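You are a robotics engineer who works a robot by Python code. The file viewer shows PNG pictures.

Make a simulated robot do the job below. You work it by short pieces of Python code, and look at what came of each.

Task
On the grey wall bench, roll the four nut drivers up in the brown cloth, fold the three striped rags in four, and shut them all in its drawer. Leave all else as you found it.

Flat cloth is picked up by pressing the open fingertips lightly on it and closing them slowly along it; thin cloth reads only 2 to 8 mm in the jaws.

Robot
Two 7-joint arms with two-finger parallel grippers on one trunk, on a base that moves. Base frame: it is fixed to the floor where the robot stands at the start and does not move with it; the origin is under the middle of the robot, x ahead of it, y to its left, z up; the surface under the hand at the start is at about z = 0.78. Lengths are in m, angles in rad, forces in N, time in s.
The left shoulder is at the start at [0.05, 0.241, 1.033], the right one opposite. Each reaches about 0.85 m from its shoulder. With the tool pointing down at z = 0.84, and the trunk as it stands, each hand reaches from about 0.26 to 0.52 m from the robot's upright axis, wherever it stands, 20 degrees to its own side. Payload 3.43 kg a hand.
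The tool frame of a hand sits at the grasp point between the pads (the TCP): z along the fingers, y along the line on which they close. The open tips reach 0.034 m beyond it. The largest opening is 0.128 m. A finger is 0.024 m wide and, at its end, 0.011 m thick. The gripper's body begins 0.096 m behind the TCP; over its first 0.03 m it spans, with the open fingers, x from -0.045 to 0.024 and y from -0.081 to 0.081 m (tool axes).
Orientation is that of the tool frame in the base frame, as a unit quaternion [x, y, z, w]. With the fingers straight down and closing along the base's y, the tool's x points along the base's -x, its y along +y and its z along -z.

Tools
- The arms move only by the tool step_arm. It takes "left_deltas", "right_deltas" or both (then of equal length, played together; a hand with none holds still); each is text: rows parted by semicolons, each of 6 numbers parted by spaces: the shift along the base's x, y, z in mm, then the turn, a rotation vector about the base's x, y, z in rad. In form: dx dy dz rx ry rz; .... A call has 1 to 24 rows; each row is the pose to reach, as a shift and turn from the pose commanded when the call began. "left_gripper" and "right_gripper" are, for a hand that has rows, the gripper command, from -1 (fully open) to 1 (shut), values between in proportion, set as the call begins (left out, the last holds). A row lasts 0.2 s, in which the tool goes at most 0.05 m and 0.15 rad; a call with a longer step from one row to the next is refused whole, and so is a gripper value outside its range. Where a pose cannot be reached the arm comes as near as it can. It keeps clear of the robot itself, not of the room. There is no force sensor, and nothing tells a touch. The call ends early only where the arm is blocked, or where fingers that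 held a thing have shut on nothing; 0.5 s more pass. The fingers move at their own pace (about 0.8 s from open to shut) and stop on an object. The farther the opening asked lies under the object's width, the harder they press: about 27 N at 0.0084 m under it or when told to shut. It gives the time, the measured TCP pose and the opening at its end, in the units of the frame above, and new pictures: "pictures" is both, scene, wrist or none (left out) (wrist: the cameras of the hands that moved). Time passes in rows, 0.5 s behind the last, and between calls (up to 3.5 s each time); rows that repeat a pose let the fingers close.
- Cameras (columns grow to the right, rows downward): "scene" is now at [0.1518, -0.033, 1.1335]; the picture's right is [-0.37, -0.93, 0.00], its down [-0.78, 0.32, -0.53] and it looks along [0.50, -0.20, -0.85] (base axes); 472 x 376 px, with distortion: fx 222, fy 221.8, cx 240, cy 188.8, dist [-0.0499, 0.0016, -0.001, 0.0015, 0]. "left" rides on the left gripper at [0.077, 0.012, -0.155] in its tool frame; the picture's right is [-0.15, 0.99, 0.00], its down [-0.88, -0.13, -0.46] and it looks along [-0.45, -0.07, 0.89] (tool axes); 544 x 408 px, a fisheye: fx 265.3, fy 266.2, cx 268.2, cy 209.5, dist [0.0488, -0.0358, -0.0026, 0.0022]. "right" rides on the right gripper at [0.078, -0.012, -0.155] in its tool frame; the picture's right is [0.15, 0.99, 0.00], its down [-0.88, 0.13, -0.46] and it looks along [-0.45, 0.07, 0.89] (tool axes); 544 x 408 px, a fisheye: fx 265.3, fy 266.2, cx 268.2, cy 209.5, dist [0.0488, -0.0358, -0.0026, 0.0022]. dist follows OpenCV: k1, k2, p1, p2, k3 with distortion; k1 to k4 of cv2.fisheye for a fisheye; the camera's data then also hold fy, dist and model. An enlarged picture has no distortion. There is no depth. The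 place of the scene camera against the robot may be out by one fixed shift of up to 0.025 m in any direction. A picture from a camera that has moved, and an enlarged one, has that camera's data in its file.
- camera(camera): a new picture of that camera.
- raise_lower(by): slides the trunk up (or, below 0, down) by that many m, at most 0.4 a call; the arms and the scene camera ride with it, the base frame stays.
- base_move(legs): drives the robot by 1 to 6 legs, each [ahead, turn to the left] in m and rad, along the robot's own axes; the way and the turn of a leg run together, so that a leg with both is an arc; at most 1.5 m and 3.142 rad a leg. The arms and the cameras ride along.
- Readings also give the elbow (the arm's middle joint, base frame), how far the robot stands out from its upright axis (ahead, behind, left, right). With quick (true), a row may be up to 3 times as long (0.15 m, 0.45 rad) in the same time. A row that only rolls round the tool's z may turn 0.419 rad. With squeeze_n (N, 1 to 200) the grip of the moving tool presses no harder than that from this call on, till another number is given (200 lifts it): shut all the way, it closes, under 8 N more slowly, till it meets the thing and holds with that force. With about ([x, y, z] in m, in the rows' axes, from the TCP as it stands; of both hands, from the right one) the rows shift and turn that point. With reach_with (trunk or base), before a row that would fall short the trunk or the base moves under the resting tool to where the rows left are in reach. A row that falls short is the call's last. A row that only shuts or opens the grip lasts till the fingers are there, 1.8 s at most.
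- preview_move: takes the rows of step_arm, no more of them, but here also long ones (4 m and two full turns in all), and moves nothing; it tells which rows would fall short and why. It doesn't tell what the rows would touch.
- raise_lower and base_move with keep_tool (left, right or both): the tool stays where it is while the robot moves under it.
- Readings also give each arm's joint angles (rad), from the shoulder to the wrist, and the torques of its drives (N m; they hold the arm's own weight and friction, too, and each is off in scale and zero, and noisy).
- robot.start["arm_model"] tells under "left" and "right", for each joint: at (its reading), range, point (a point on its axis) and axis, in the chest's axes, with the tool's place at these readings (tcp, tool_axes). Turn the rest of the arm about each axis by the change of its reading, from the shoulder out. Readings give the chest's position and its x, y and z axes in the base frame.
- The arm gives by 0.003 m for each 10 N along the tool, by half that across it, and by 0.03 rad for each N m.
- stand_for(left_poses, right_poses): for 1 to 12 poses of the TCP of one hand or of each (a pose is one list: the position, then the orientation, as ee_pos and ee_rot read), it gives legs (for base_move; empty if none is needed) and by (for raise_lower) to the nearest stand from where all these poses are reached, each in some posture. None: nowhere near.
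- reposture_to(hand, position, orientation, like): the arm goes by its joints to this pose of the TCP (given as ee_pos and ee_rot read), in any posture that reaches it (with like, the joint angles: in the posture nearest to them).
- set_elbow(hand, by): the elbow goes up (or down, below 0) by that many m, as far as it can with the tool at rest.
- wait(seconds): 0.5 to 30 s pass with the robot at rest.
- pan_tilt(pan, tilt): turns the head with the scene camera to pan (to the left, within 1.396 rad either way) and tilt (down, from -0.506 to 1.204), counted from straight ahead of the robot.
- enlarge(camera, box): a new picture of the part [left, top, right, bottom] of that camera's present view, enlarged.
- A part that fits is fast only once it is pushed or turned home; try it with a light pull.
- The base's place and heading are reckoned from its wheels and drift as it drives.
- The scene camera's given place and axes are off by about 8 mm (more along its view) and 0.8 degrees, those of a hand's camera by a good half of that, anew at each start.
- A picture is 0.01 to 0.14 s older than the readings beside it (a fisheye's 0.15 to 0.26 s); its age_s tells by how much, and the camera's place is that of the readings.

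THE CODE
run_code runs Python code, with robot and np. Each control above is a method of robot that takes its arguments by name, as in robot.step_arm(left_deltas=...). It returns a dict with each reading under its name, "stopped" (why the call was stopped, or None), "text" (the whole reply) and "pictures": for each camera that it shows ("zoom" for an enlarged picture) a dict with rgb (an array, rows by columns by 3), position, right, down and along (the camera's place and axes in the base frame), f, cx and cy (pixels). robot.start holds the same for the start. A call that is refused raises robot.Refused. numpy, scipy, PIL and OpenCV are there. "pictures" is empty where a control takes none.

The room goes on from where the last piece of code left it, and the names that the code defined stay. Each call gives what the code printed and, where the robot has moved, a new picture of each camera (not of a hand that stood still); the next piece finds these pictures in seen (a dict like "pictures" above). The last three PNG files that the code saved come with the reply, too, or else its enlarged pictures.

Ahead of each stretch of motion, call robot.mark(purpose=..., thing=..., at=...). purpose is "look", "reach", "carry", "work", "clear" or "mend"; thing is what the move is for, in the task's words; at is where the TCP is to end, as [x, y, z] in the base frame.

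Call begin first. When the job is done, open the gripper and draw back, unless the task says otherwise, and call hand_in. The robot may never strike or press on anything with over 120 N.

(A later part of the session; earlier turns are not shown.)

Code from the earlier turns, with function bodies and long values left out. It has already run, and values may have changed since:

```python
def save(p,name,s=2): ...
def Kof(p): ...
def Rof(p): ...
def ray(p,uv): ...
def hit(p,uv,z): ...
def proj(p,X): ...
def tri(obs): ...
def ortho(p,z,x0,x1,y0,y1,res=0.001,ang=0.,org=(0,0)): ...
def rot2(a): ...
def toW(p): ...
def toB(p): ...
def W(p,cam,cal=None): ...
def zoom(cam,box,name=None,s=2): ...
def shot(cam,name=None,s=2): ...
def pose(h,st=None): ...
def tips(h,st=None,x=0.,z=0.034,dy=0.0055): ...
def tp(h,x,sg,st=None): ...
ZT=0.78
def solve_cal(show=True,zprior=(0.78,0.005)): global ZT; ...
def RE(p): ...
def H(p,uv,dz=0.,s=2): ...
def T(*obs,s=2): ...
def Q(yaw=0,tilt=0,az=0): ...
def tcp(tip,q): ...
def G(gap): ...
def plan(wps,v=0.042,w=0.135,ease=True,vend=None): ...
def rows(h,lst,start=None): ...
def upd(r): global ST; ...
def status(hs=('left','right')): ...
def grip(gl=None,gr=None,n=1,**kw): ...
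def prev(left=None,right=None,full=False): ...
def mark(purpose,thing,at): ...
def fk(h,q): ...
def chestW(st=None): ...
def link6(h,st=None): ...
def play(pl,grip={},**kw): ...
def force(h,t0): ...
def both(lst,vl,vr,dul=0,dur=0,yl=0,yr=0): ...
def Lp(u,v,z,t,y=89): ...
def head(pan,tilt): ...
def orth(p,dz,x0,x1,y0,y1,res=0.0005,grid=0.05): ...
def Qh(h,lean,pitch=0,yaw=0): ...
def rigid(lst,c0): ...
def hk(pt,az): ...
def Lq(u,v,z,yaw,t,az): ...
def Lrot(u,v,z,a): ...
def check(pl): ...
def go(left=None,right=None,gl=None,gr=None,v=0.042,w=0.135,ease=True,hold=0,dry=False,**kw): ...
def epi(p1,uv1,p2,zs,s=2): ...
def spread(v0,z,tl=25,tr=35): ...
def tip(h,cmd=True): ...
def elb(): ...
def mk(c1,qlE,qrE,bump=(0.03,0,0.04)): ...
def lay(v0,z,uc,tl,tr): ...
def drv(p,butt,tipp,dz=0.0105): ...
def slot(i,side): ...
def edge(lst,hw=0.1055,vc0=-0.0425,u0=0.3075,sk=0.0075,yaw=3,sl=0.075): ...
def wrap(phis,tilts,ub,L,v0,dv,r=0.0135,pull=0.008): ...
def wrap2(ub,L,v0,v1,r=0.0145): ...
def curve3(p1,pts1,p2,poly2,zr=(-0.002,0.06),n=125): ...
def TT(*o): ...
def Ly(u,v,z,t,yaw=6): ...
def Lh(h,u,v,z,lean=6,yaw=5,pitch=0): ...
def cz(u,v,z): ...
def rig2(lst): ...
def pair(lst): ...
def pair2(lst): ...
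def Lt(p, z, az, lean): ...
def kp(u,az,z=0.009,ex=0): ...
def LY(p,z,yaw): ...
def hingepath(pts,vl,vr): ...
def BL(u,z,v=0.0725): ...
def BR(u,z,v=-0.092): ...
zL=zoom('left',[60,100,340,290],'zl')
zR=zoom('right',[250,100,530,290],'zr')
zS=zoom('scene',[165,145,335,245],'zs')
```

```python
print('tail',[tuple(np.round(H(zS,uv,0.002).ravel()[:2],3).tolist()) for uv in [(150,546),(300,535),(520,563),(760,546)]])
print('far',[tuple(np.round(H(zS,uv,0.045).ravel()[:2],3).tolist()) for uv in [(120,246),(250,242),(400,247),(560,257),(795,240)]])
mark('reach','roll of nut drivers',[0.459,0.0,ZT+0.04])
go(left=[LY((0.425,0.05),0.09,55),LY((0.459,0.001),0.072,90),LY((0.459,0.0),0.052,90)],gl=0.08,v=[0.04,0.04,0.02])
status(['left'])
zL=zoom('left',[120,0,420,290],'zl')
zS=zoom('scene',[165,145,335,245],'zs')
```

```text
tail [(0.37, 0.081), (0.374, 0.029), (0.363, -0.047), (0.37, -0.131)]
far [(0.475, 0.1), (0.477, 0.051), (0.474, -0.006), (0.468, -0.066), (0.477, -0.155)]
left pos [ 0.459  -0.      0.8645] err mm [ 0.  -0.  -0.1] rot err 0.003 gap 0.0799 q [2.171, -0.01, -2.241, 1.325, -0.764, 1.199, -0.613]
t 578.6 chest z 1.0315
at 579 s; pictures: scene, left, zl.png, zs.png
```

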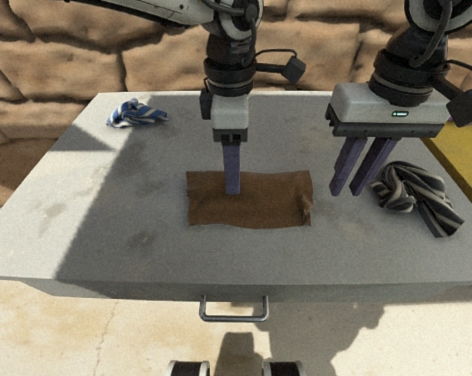

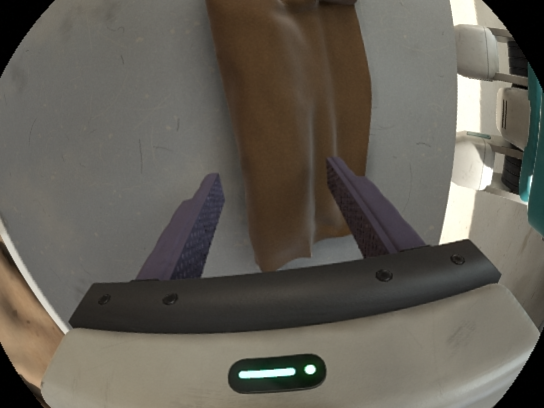

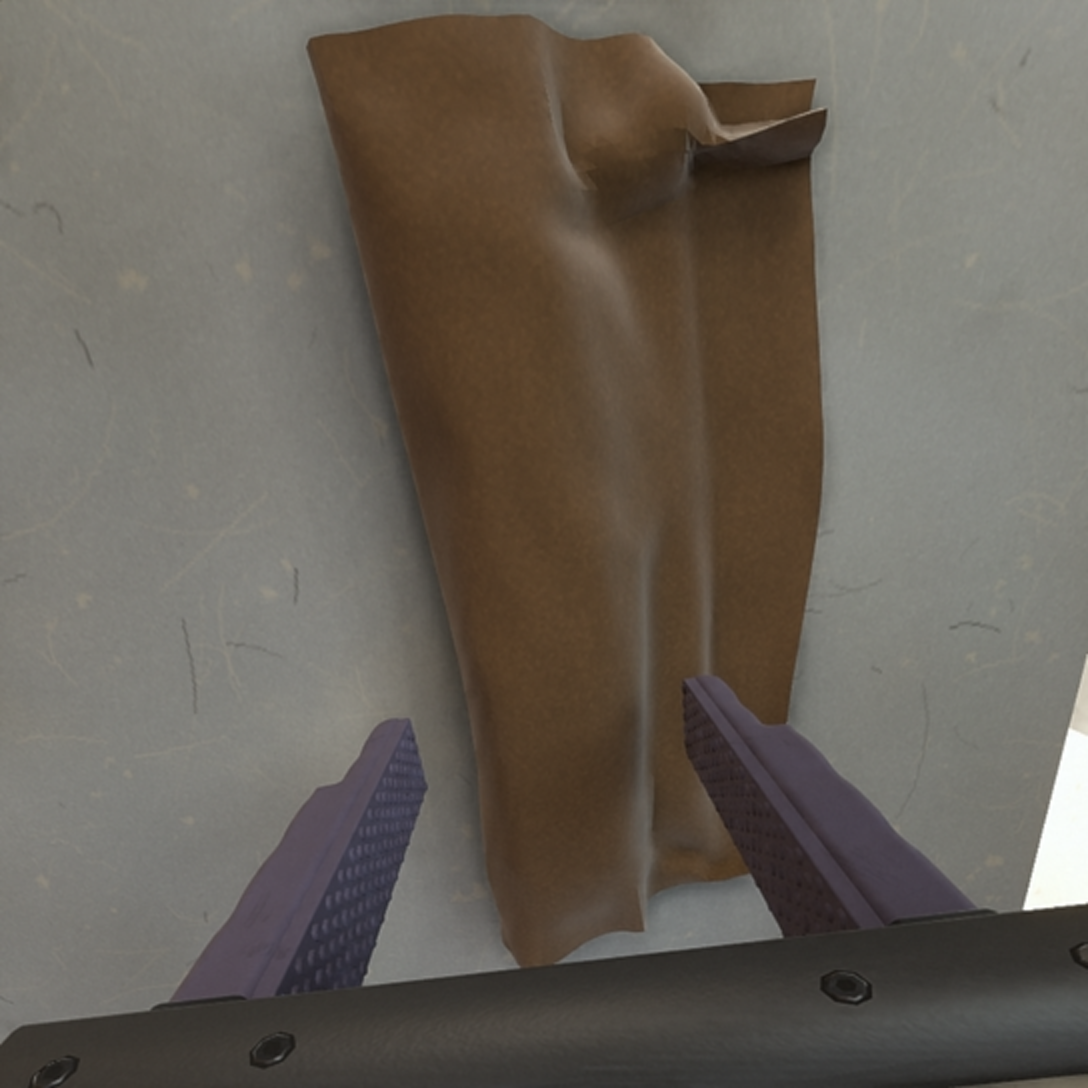

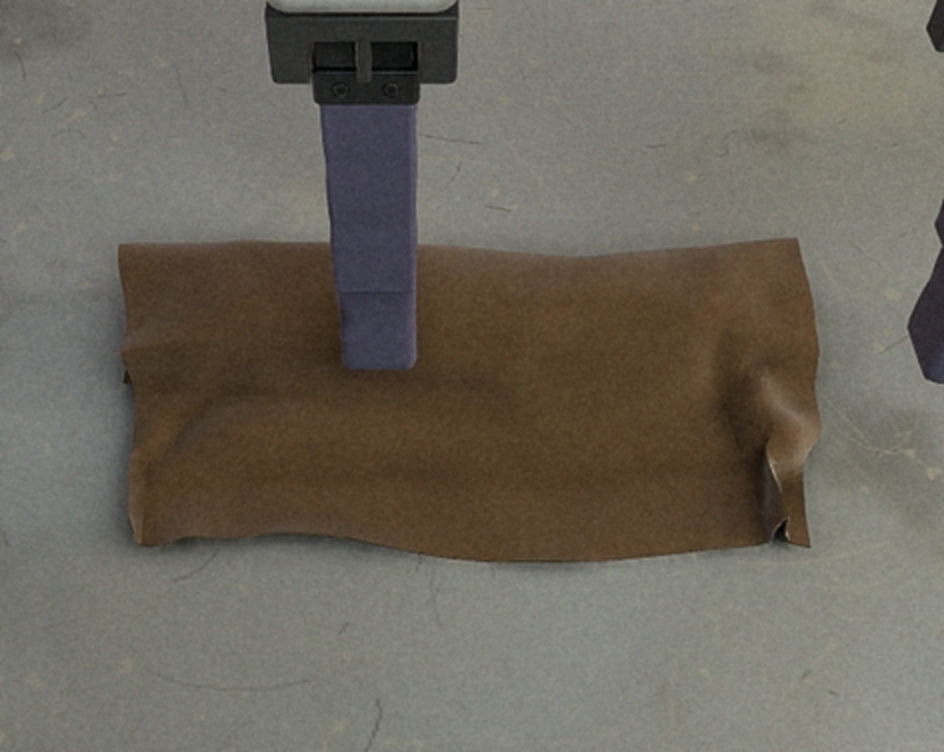

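```python
for z in (0.015,0.032):
    print(z,'far',[np.round(H(zL,uv,z).ravel()[:2],4).tolist() for uv in [(380,340),(420,500),(452,620),(470,700),(482,800)]],'near',[np.round(H(zL,uv,z).ravel()[:2],4).tolist() for uv in [(648,560),(648,650),(648,720),(650,800)]])
```

```text
0.015 far [[0.4917, -0.1072], [0.4898, -0.066], [0.4875, -0.0291], [0.4868, -0.0011], [0.4899, 0.0383]] near [[0.4217, -0.0384], [0.4236, -0.0096], [0.4253, 0.0155], [0.4268, 0.0476]]
0.032 far [[0.4887, -0.1044], [0.487, -0.0664], [0.4849, -0.0322], [0.4843, -0.0064], [0.4871, 0.0301]] near [[0.4241, -0.0408], [0.4259, -0.0142], [0.4274, 0.009], [0.4288, 0.0387]]
at 579 s; pictures: none, as the robot has not moved
```

```python
go(left=[LY((0.457,0.0),0.025,90),LY((0.4585,0.0),0.0058,90)],v=[0.014,0.008])
grip(gl=0.036,squeeze_n=7,n=8)
status(['left'])
zL=zoom('left',[120,0,420,290],'zl')
zS=zoom('scene',[165,145,335,245],'zs')
zR=zoom('right',[260,130,500,290],'zr')
```

```text
left pos [ 0.4589 -0.0001  0.8181] err mm [ 0.4 -0.1 -0.3] rot err 0.003 gap 0.0461 q [2.068, 0.0, -2.231, 1.351, -0.874, 1.136, -0.555]
t 584.3 chest z 1.0318
at 584 s; pictures: scene, left, zl.png, zs.png, zr.png
```

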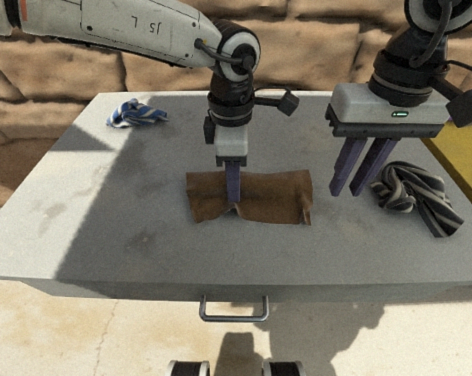

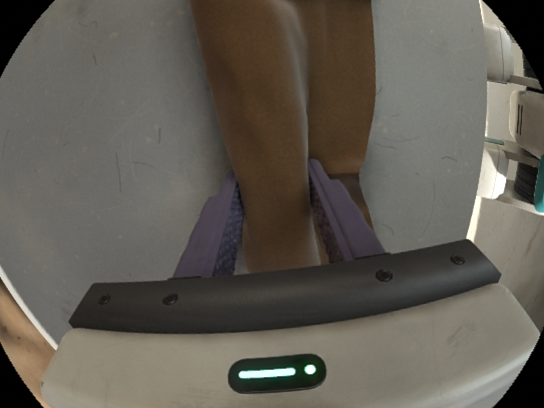

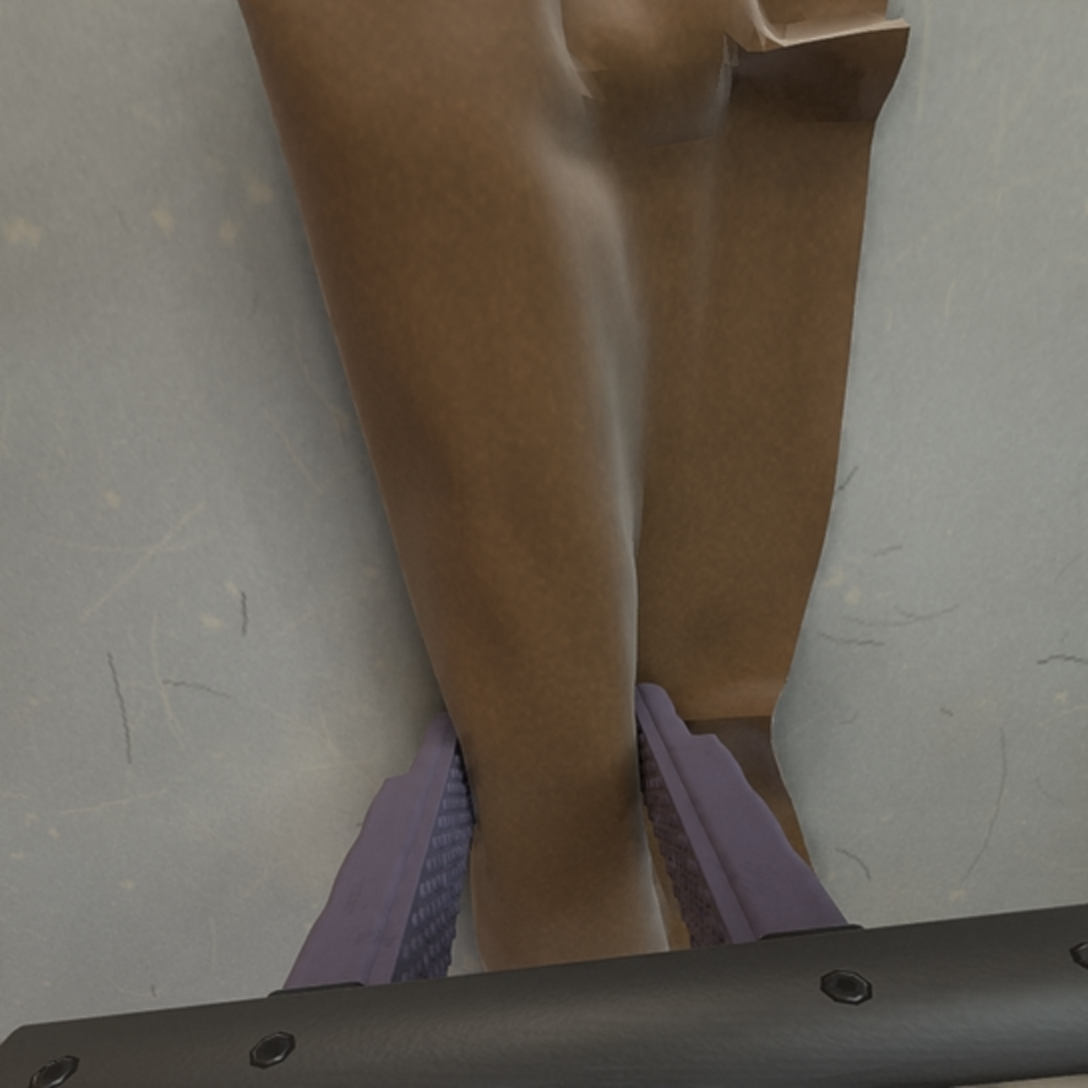

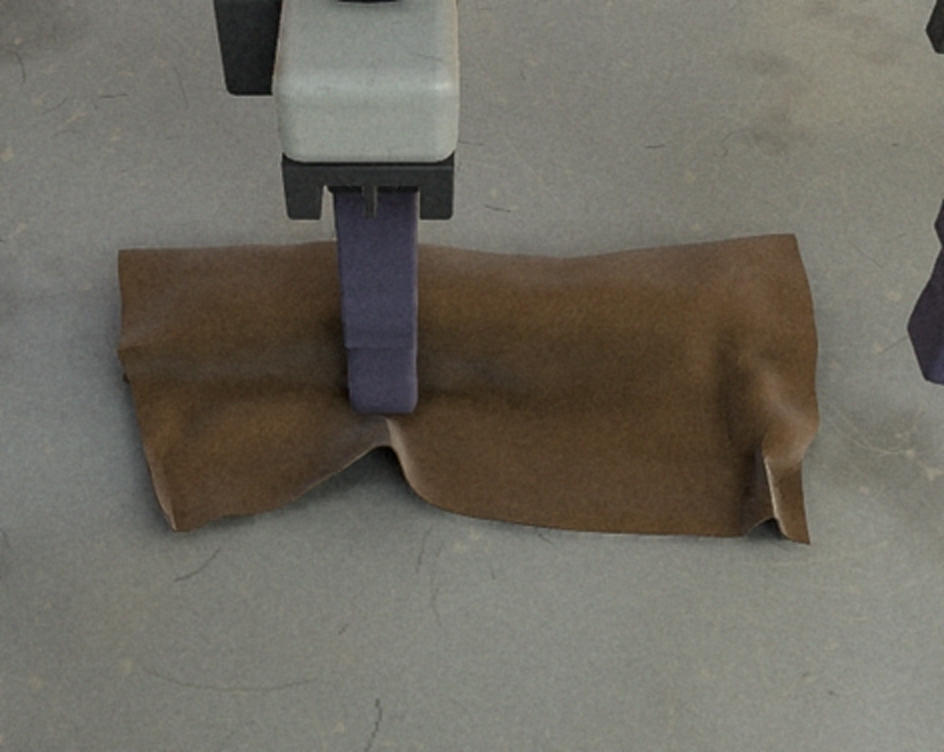

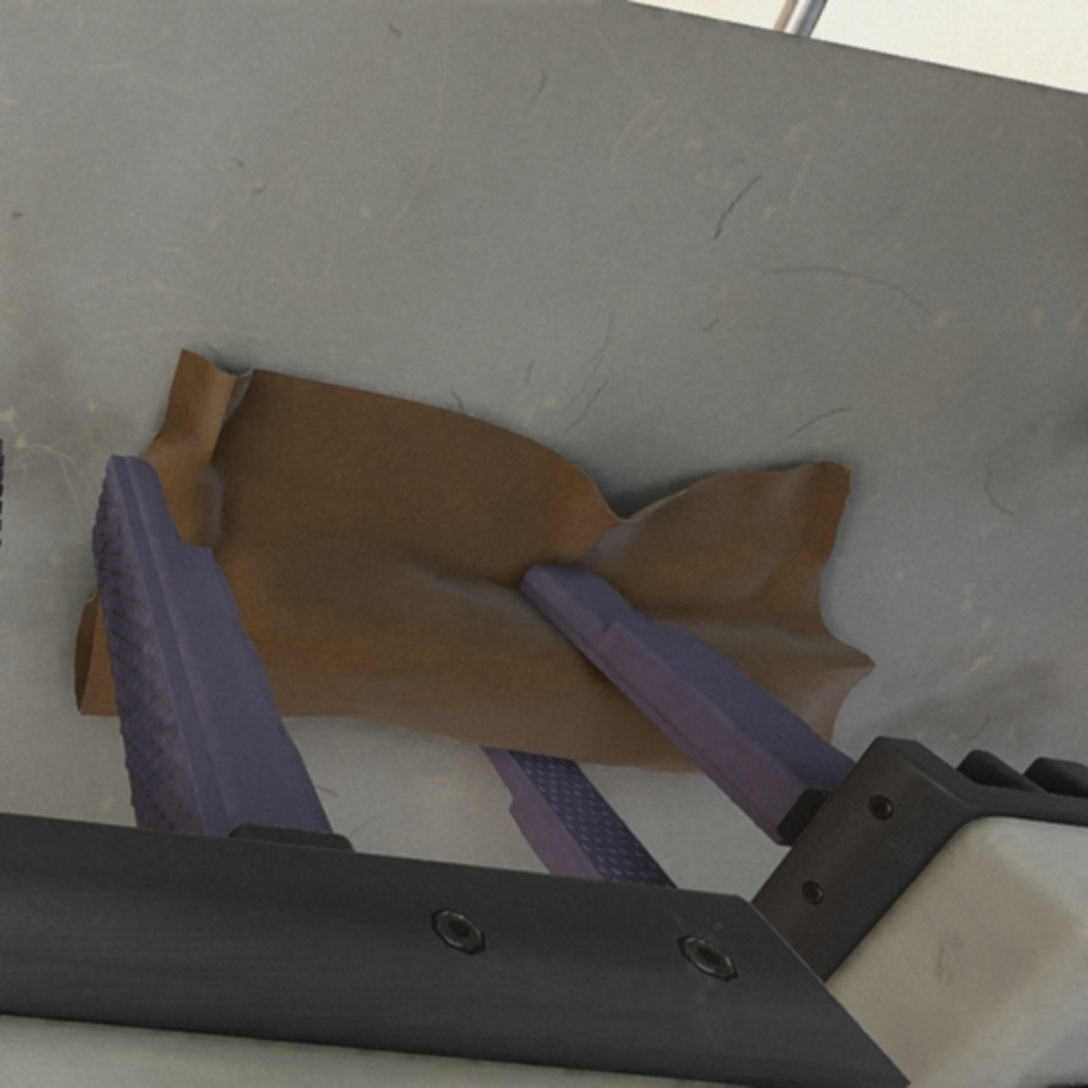

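```python
mark('carry','roll of nut drivers',[0.33,0.385,ZT+0.042])
go(left=[LY((0.4585,0.0),0.012,90),LY((0.456,0.0),0.028,90)],v=[0.003,0.006],gl=0.03,squeeze_n=9)
status(['left'])
zL=zoom('left',[120,0,420,290],'zl')
zS=zoom('scene',[165,135,335,235],'zs')
zR=zoom('right',[260,130,500,290],'zr')
```

```text
left pos [0.456  0.0002 0.8407] err mm [-0.   0.2  0.1] rot err 0.003 gap 0.0425 q [2.105, 0.014, -2.204, 1.356, -0.859, 1.178, -0.557]
t 586.0 chest z 1.0317
at 588 s; pictures: scene, left, zl.png, zs.png, zr.png
```

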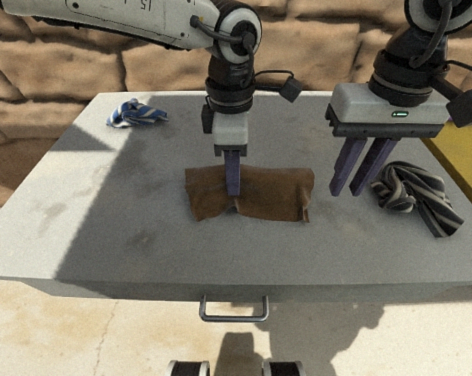

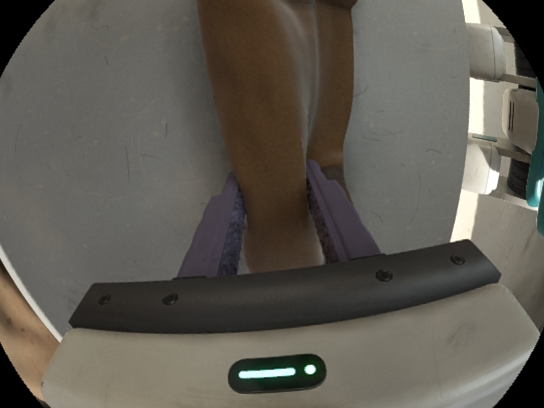

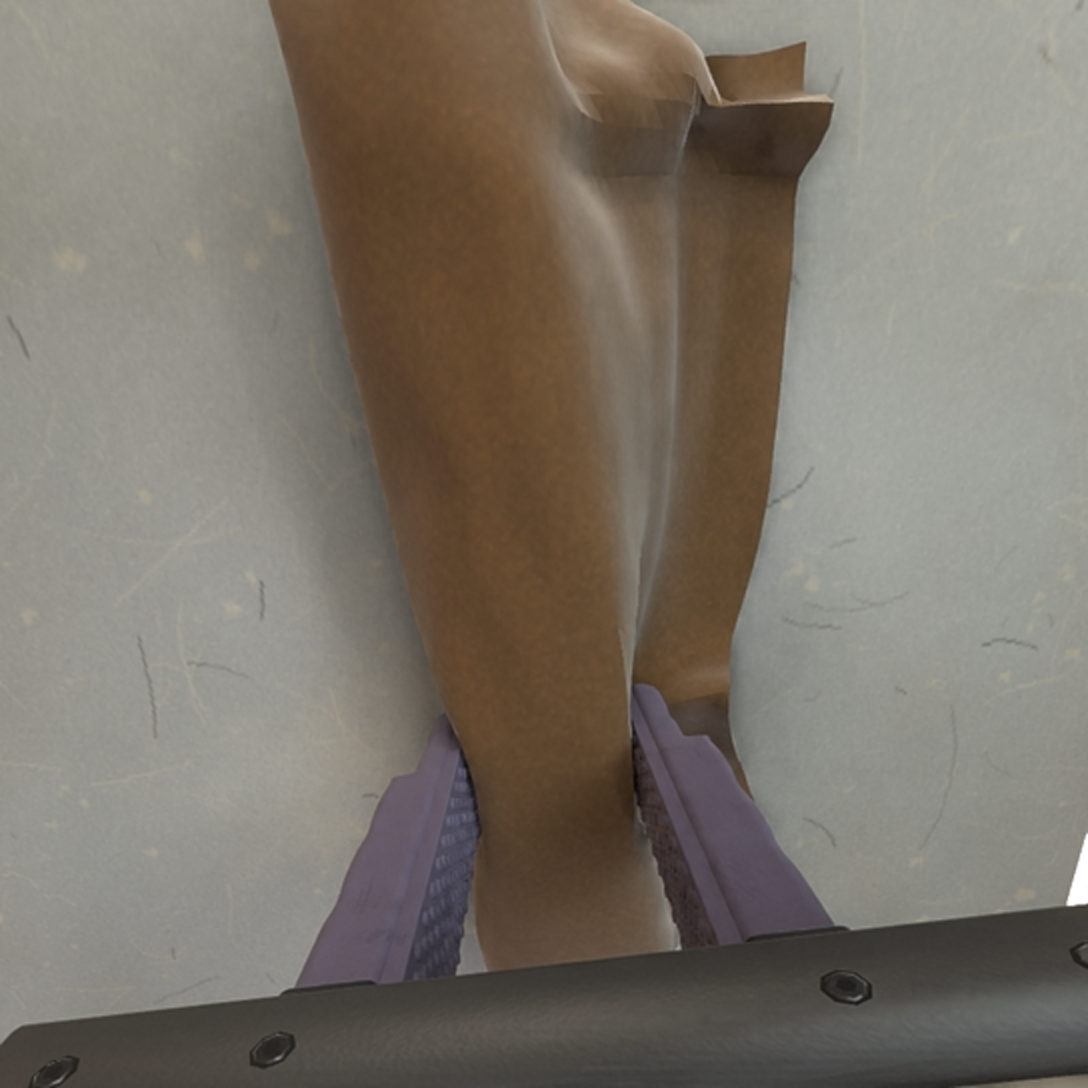

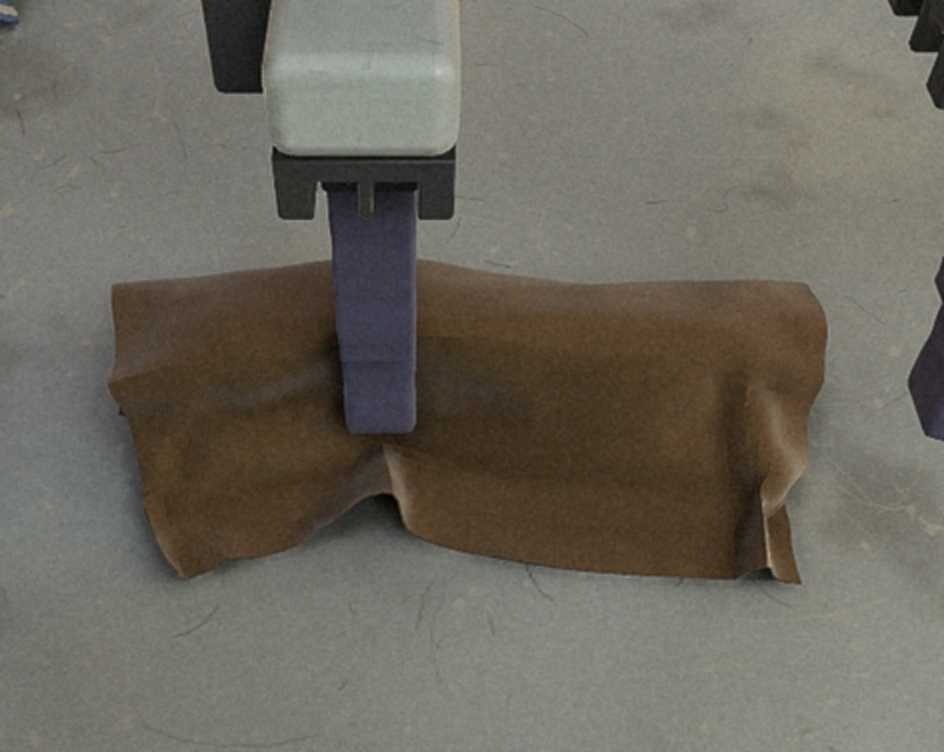

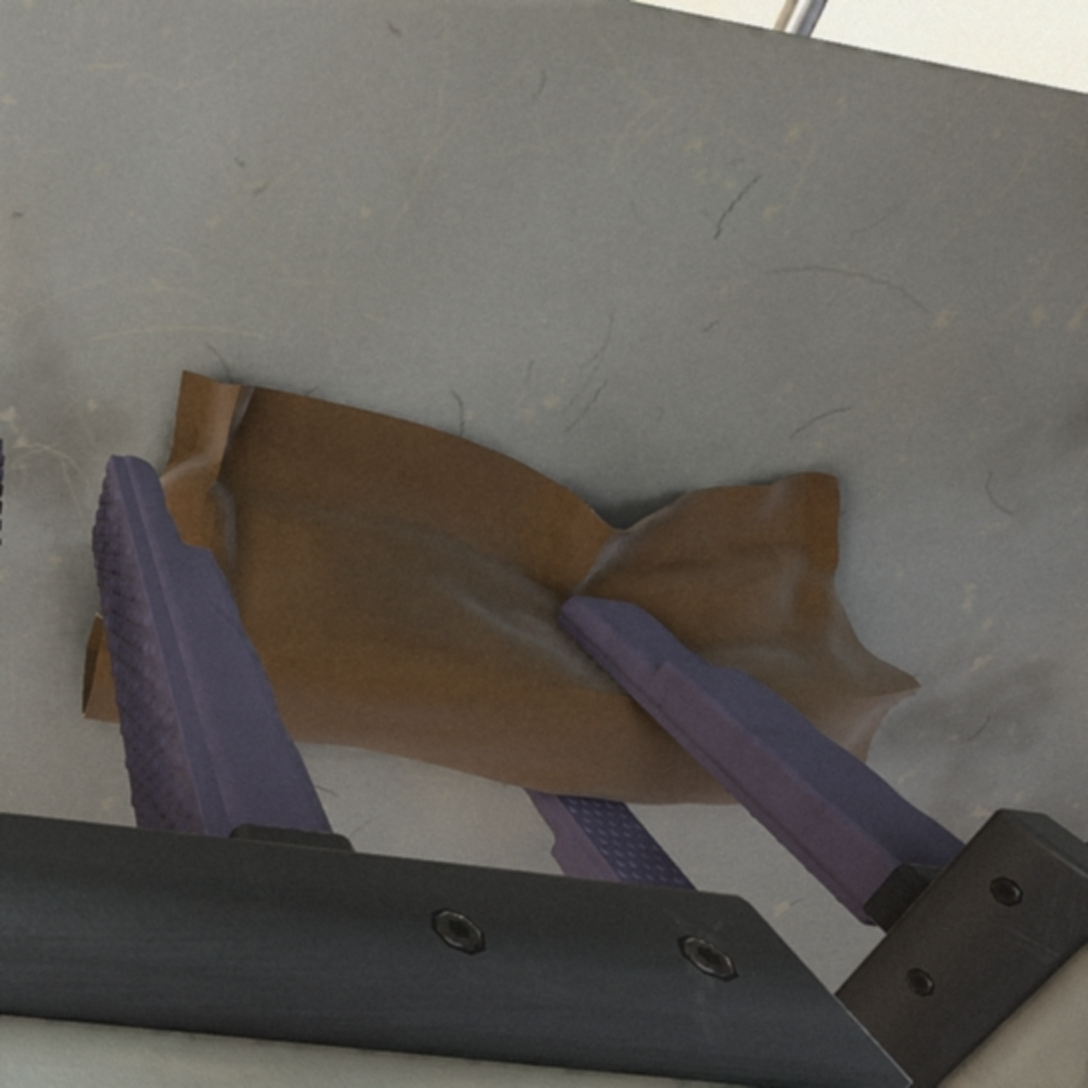

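```python
go(left=[LY((0.45,0.008),0.06,90),LY((0.447,0.03),0.09,90)],v=0.011)
status(['left'])
zL=zoom('left',[120,0,420,290],'zl')
zS=zoom('scene',[140,110,335,235],'zs')
zR=zoom('right',[280,150,520,310],'zr')
```

```text
left pos [0.4474 0.0303 0.9021] err mm [ 0.4  0.3 -0.5] rot err 0.003 gap 0.0425 q [2.231, 0.119, -2.169, 1.424, -0.815, 1.274, -0.593]
t 590.5 chest z 1.0319
at 591 s; pictures: scene, left, zl.png, zs.png, zr.png
```

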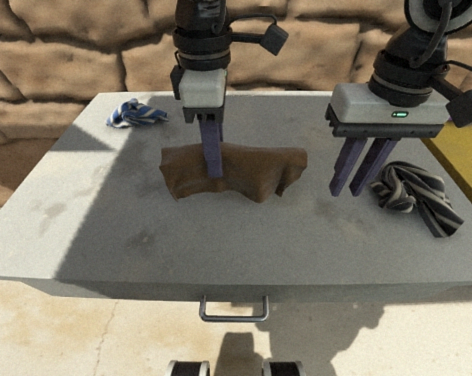

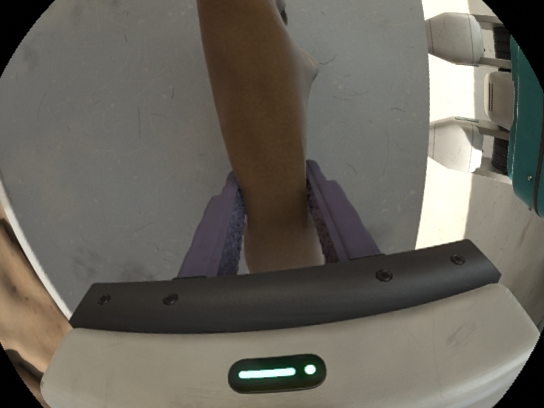

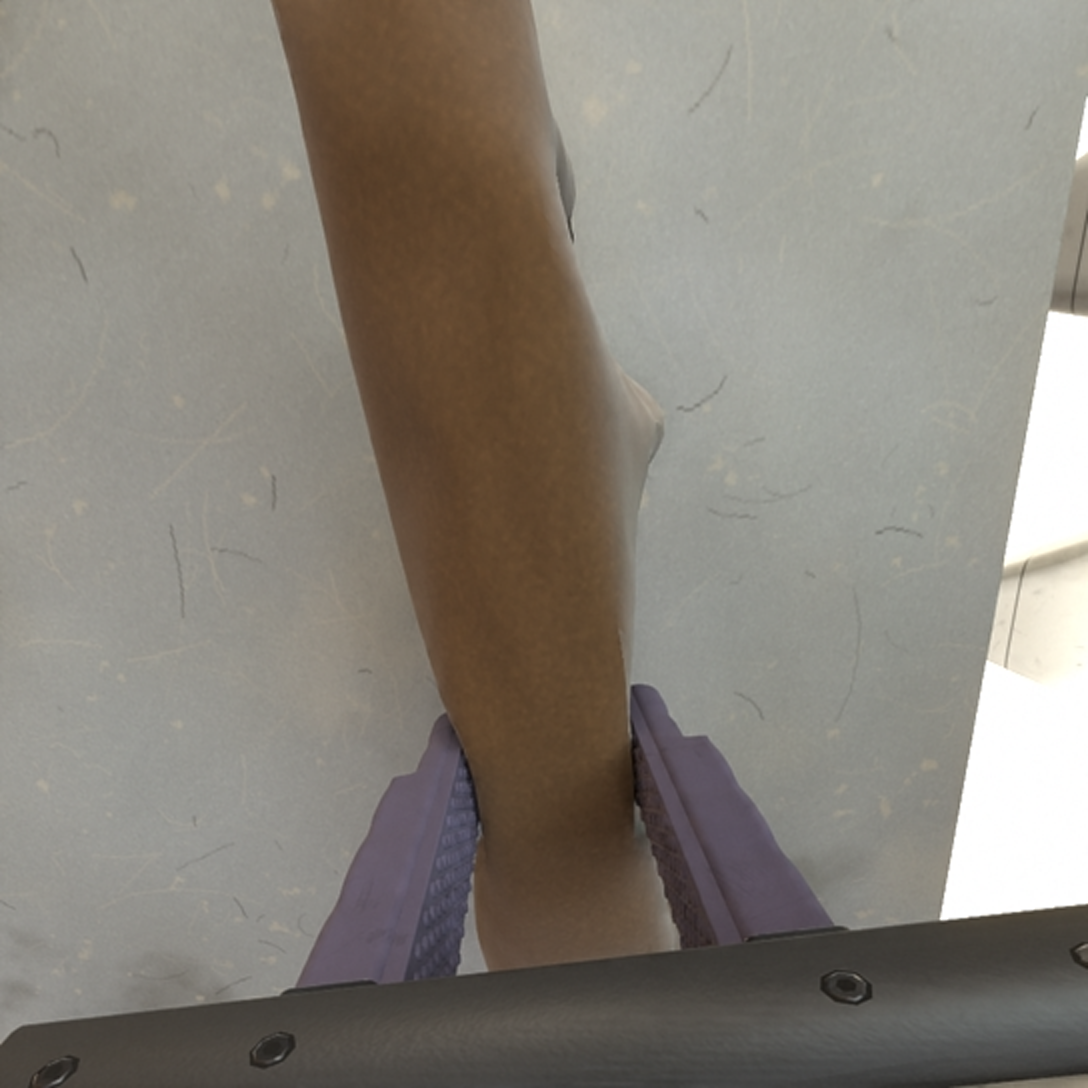

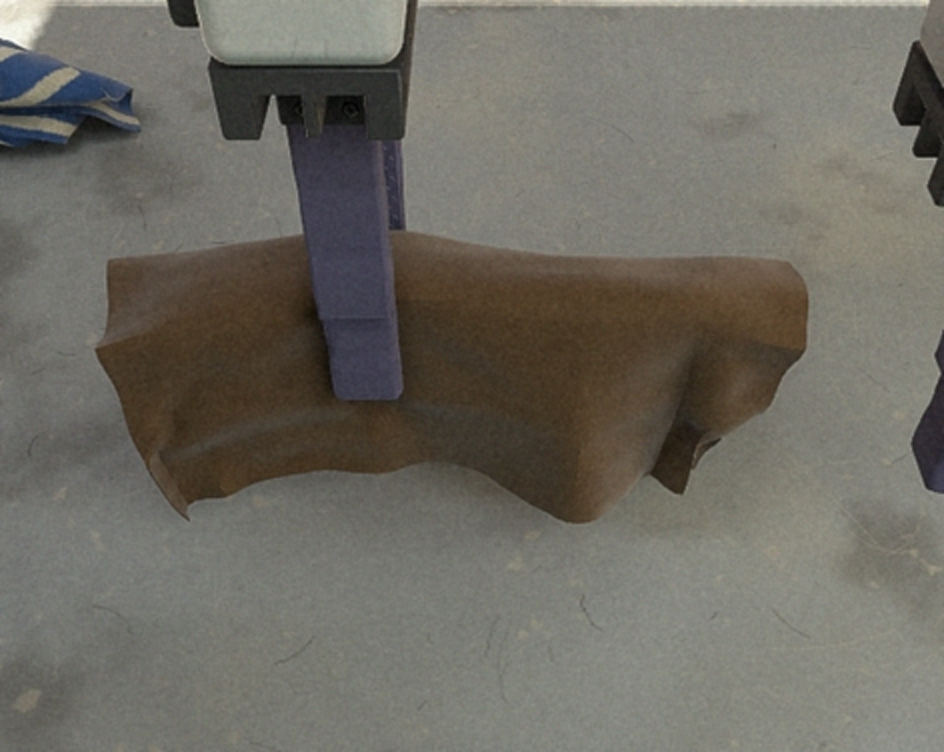

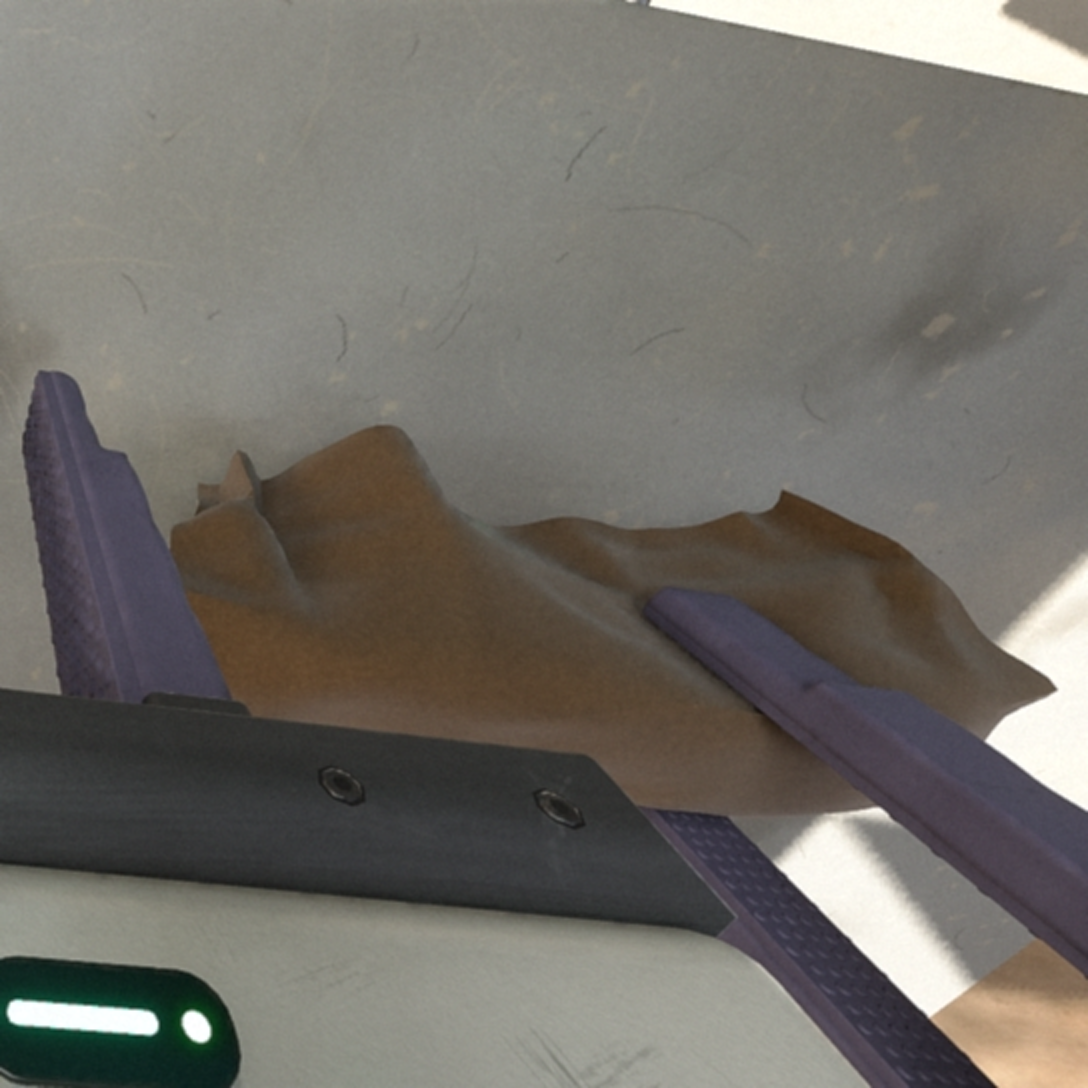

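```python
print('left corner',TT((zS,(189,519)),(zR,(783,491))))
print('flare',TT((zS,(582,522)),(zR,(385,426)),(zL,(663,428))))
print('right ridge',TT((zS,(683,493)),(zR,(240,451))))
print('left margin pt',TT((zS,(97,349)),(zR,(1055,689))))
curve3(zS,[(260,483),(330,470),(380,473),(430,463),(500,486)],zR,[(783,491),(740,513),(680,527),(620,527),(570,517),(500,527),(450,505),(410,440)],zr=(0.0,0.1))
print('top',[np.round(H(zS,uv,0.13).ravel()[:2],3).tolist() for uv in [(110,260),(300,235),(420,232),(560,255),(700,257),(790,262)]])
```

```text
left corner (array([0.402 , 0.1056, 0.0357]), array([0.2, 0.2]))
flare (array([ 0.3998, -0.0472,  0.0351]), array([2.9, 0.5, 3.1]))
right ridge (array([ 0.4177, -0.0926,  0.0315]), array([0.1, 0.1]))
left margin pt (array([0.4209, 0.1254, 0.1106]), array([0.4, 0.4]))
(260, 483) [0.4136 0.0777 0.0435] px 0.2 sens 1.9 px/mm
(330, 470) [0.4236 0.0512 0.0395] px 0.3 sens 1.1 px/mm
(380, 473) [0.426  0.0314 0.0347] px 0.2 sens 0.8 px/mm
(430, 463) [0.4327 0.0112 0.0331] px 0.3 sens 0.8 px/mm
(500, 486) [ 0.4196 -0.0179  0.0339] px 0.9 sens 1.6 px/mm
top [[0.446, 0.121], [0.459, 0.055], [0.461, 0.011], [0.447, -0.039], [0.446, -0.089], [0.443, -0.12]]
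at 591 s; pictures: none, as the robot has not moved
```

```python
P=[LY((0.455,0.15),0.092,90),LY((0.475,0.32),0.088,90),LY((0.478,0.38),0.07,90),LY((0.46,0.385),0.052,90),LY((0.425,0.385),0.043,90),LY((0.385,0.385),0.034,90)]
go(left=P,v=[0.025,0.028,0.022,0.014,0.014,0.014])
status(['left'])
pS=head(0.6,0.85)
zL=zoom('left',[120,0,420,290],'zl')
zS=zoom('scene',[110,110,360,270],'zs')
```

```text
left pos [0.3857 0.3853 0.8465] err mm [ 0.7  0.3 -0.1] rot err 0.003 gap 0.0425 q [2.169, 1.237, -2.124, 1.868, -1.389, 1.538, -1.0]
t 595.7 chest z 1.0323
at 597 s; pictures: scene, left, zl.png, zs.png
```

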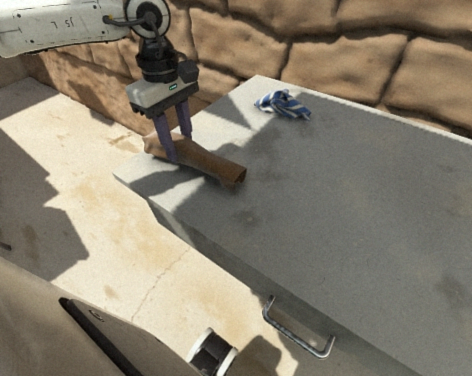

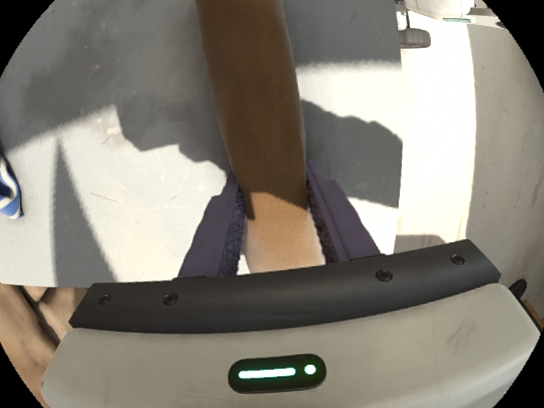

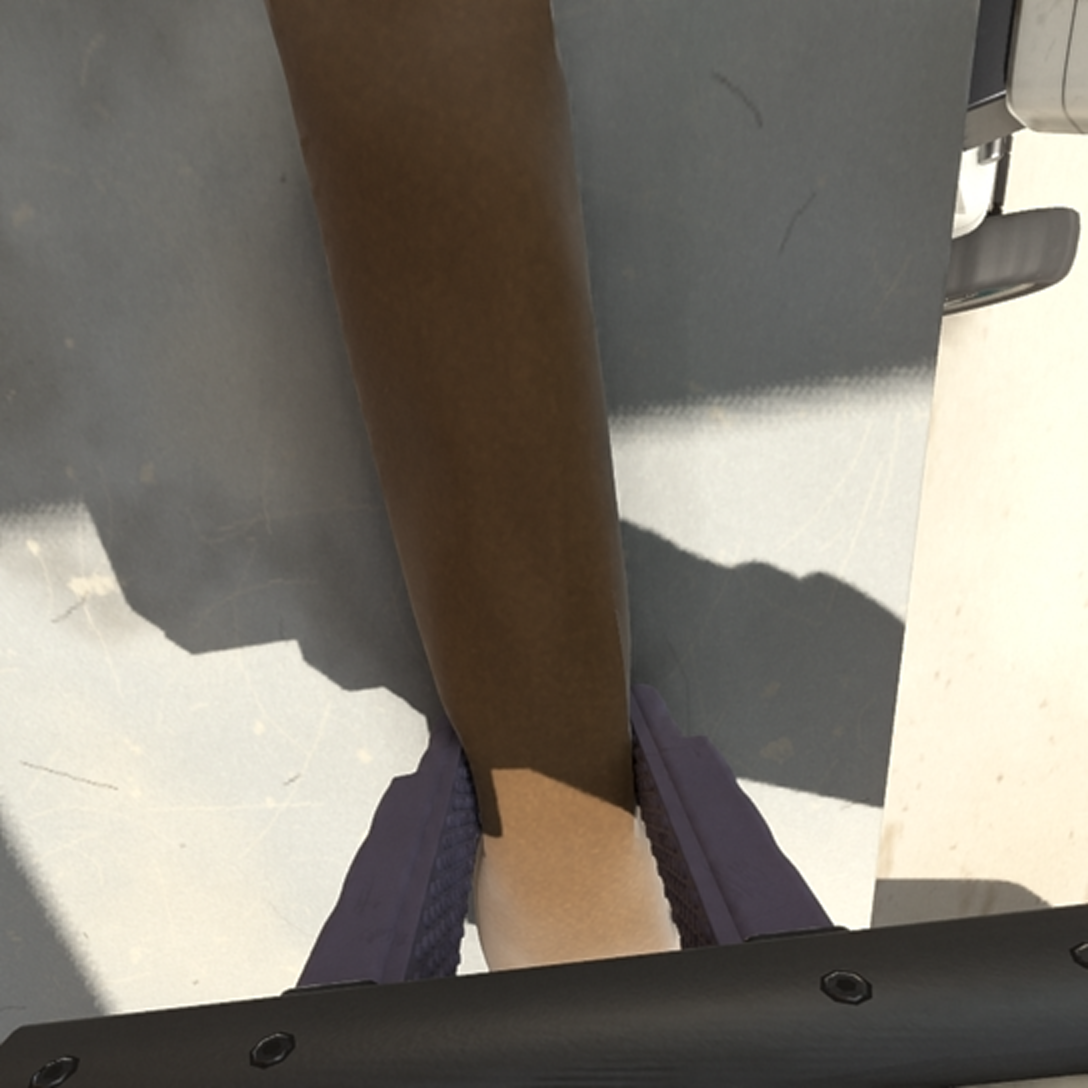

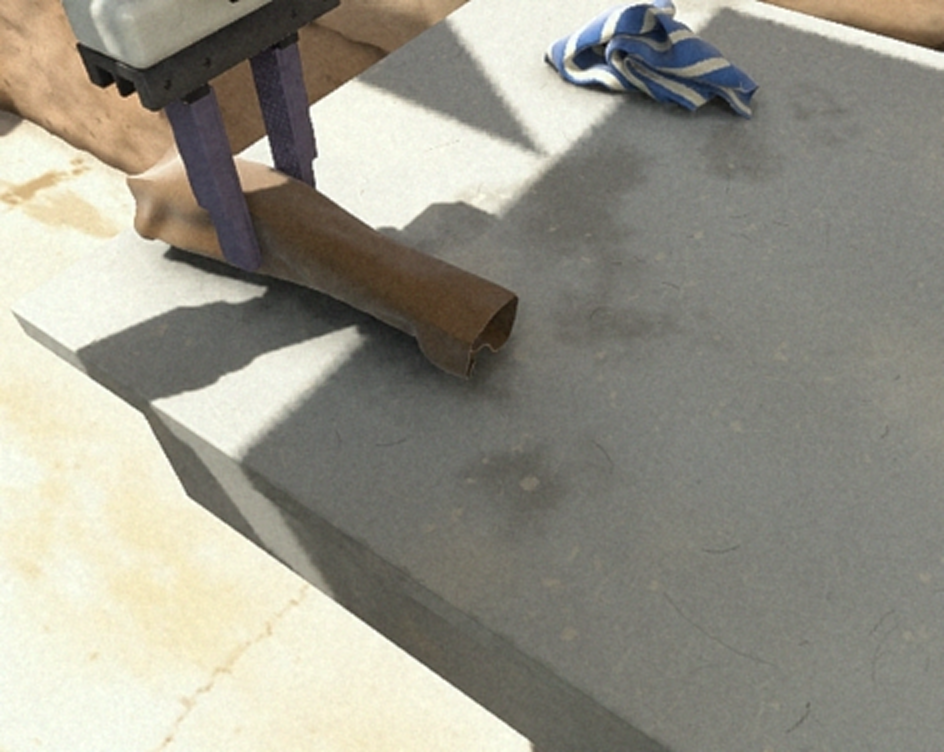

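```python
go(left=[LY((0.357,0.385),0.022,90),LY((0.338,0.385),0.014,90),LY((0.334,0.385),0.0088,90)],v=[0.012,0.008,0.003])
status(['left'])
zS0=zoom('scene',[120,140,260,230],'zs0')
mark('clear','roll of nut drivers',[0.334,0.385,ZT+0.11])
grip(gl=0.05,squeeze_n=5,n=2)
grip(gl=0.075,n=3)
status(['left'])
go(left=[LY((0.334,0.385),0.04,90),LY((0.336,0.38),0.075,90)],v=[0.012,0.02],squeeze_n=200)
zL=zoom('left',[150,0,400,290],'zl')
zS=zoom('scene',[120,140,260,230],'zs')
```

```text
left pos [0.3358 0.3847 0.826 ] err mm [ 1.8 -0.3  4.6] rot err 0.010 gap 0.0425 q [2.171, 1.414, -2.121, 2.075, -1.48, 1.56, -0.937]
t 599.2 chest z 1.0324
left pos [0.3345 0.3852 0.8209] err mm [ 0.5  0.2 -0.5] rot err 0.003 gap 0.0749 q [2.162, 1.412, -2.128, 2.073, -1.482, 1.553, -0.937]
t 601.6 chest z 1.0323
at 603 s; pictures: scene, left, zs0.png, zl.png, zs.png
```

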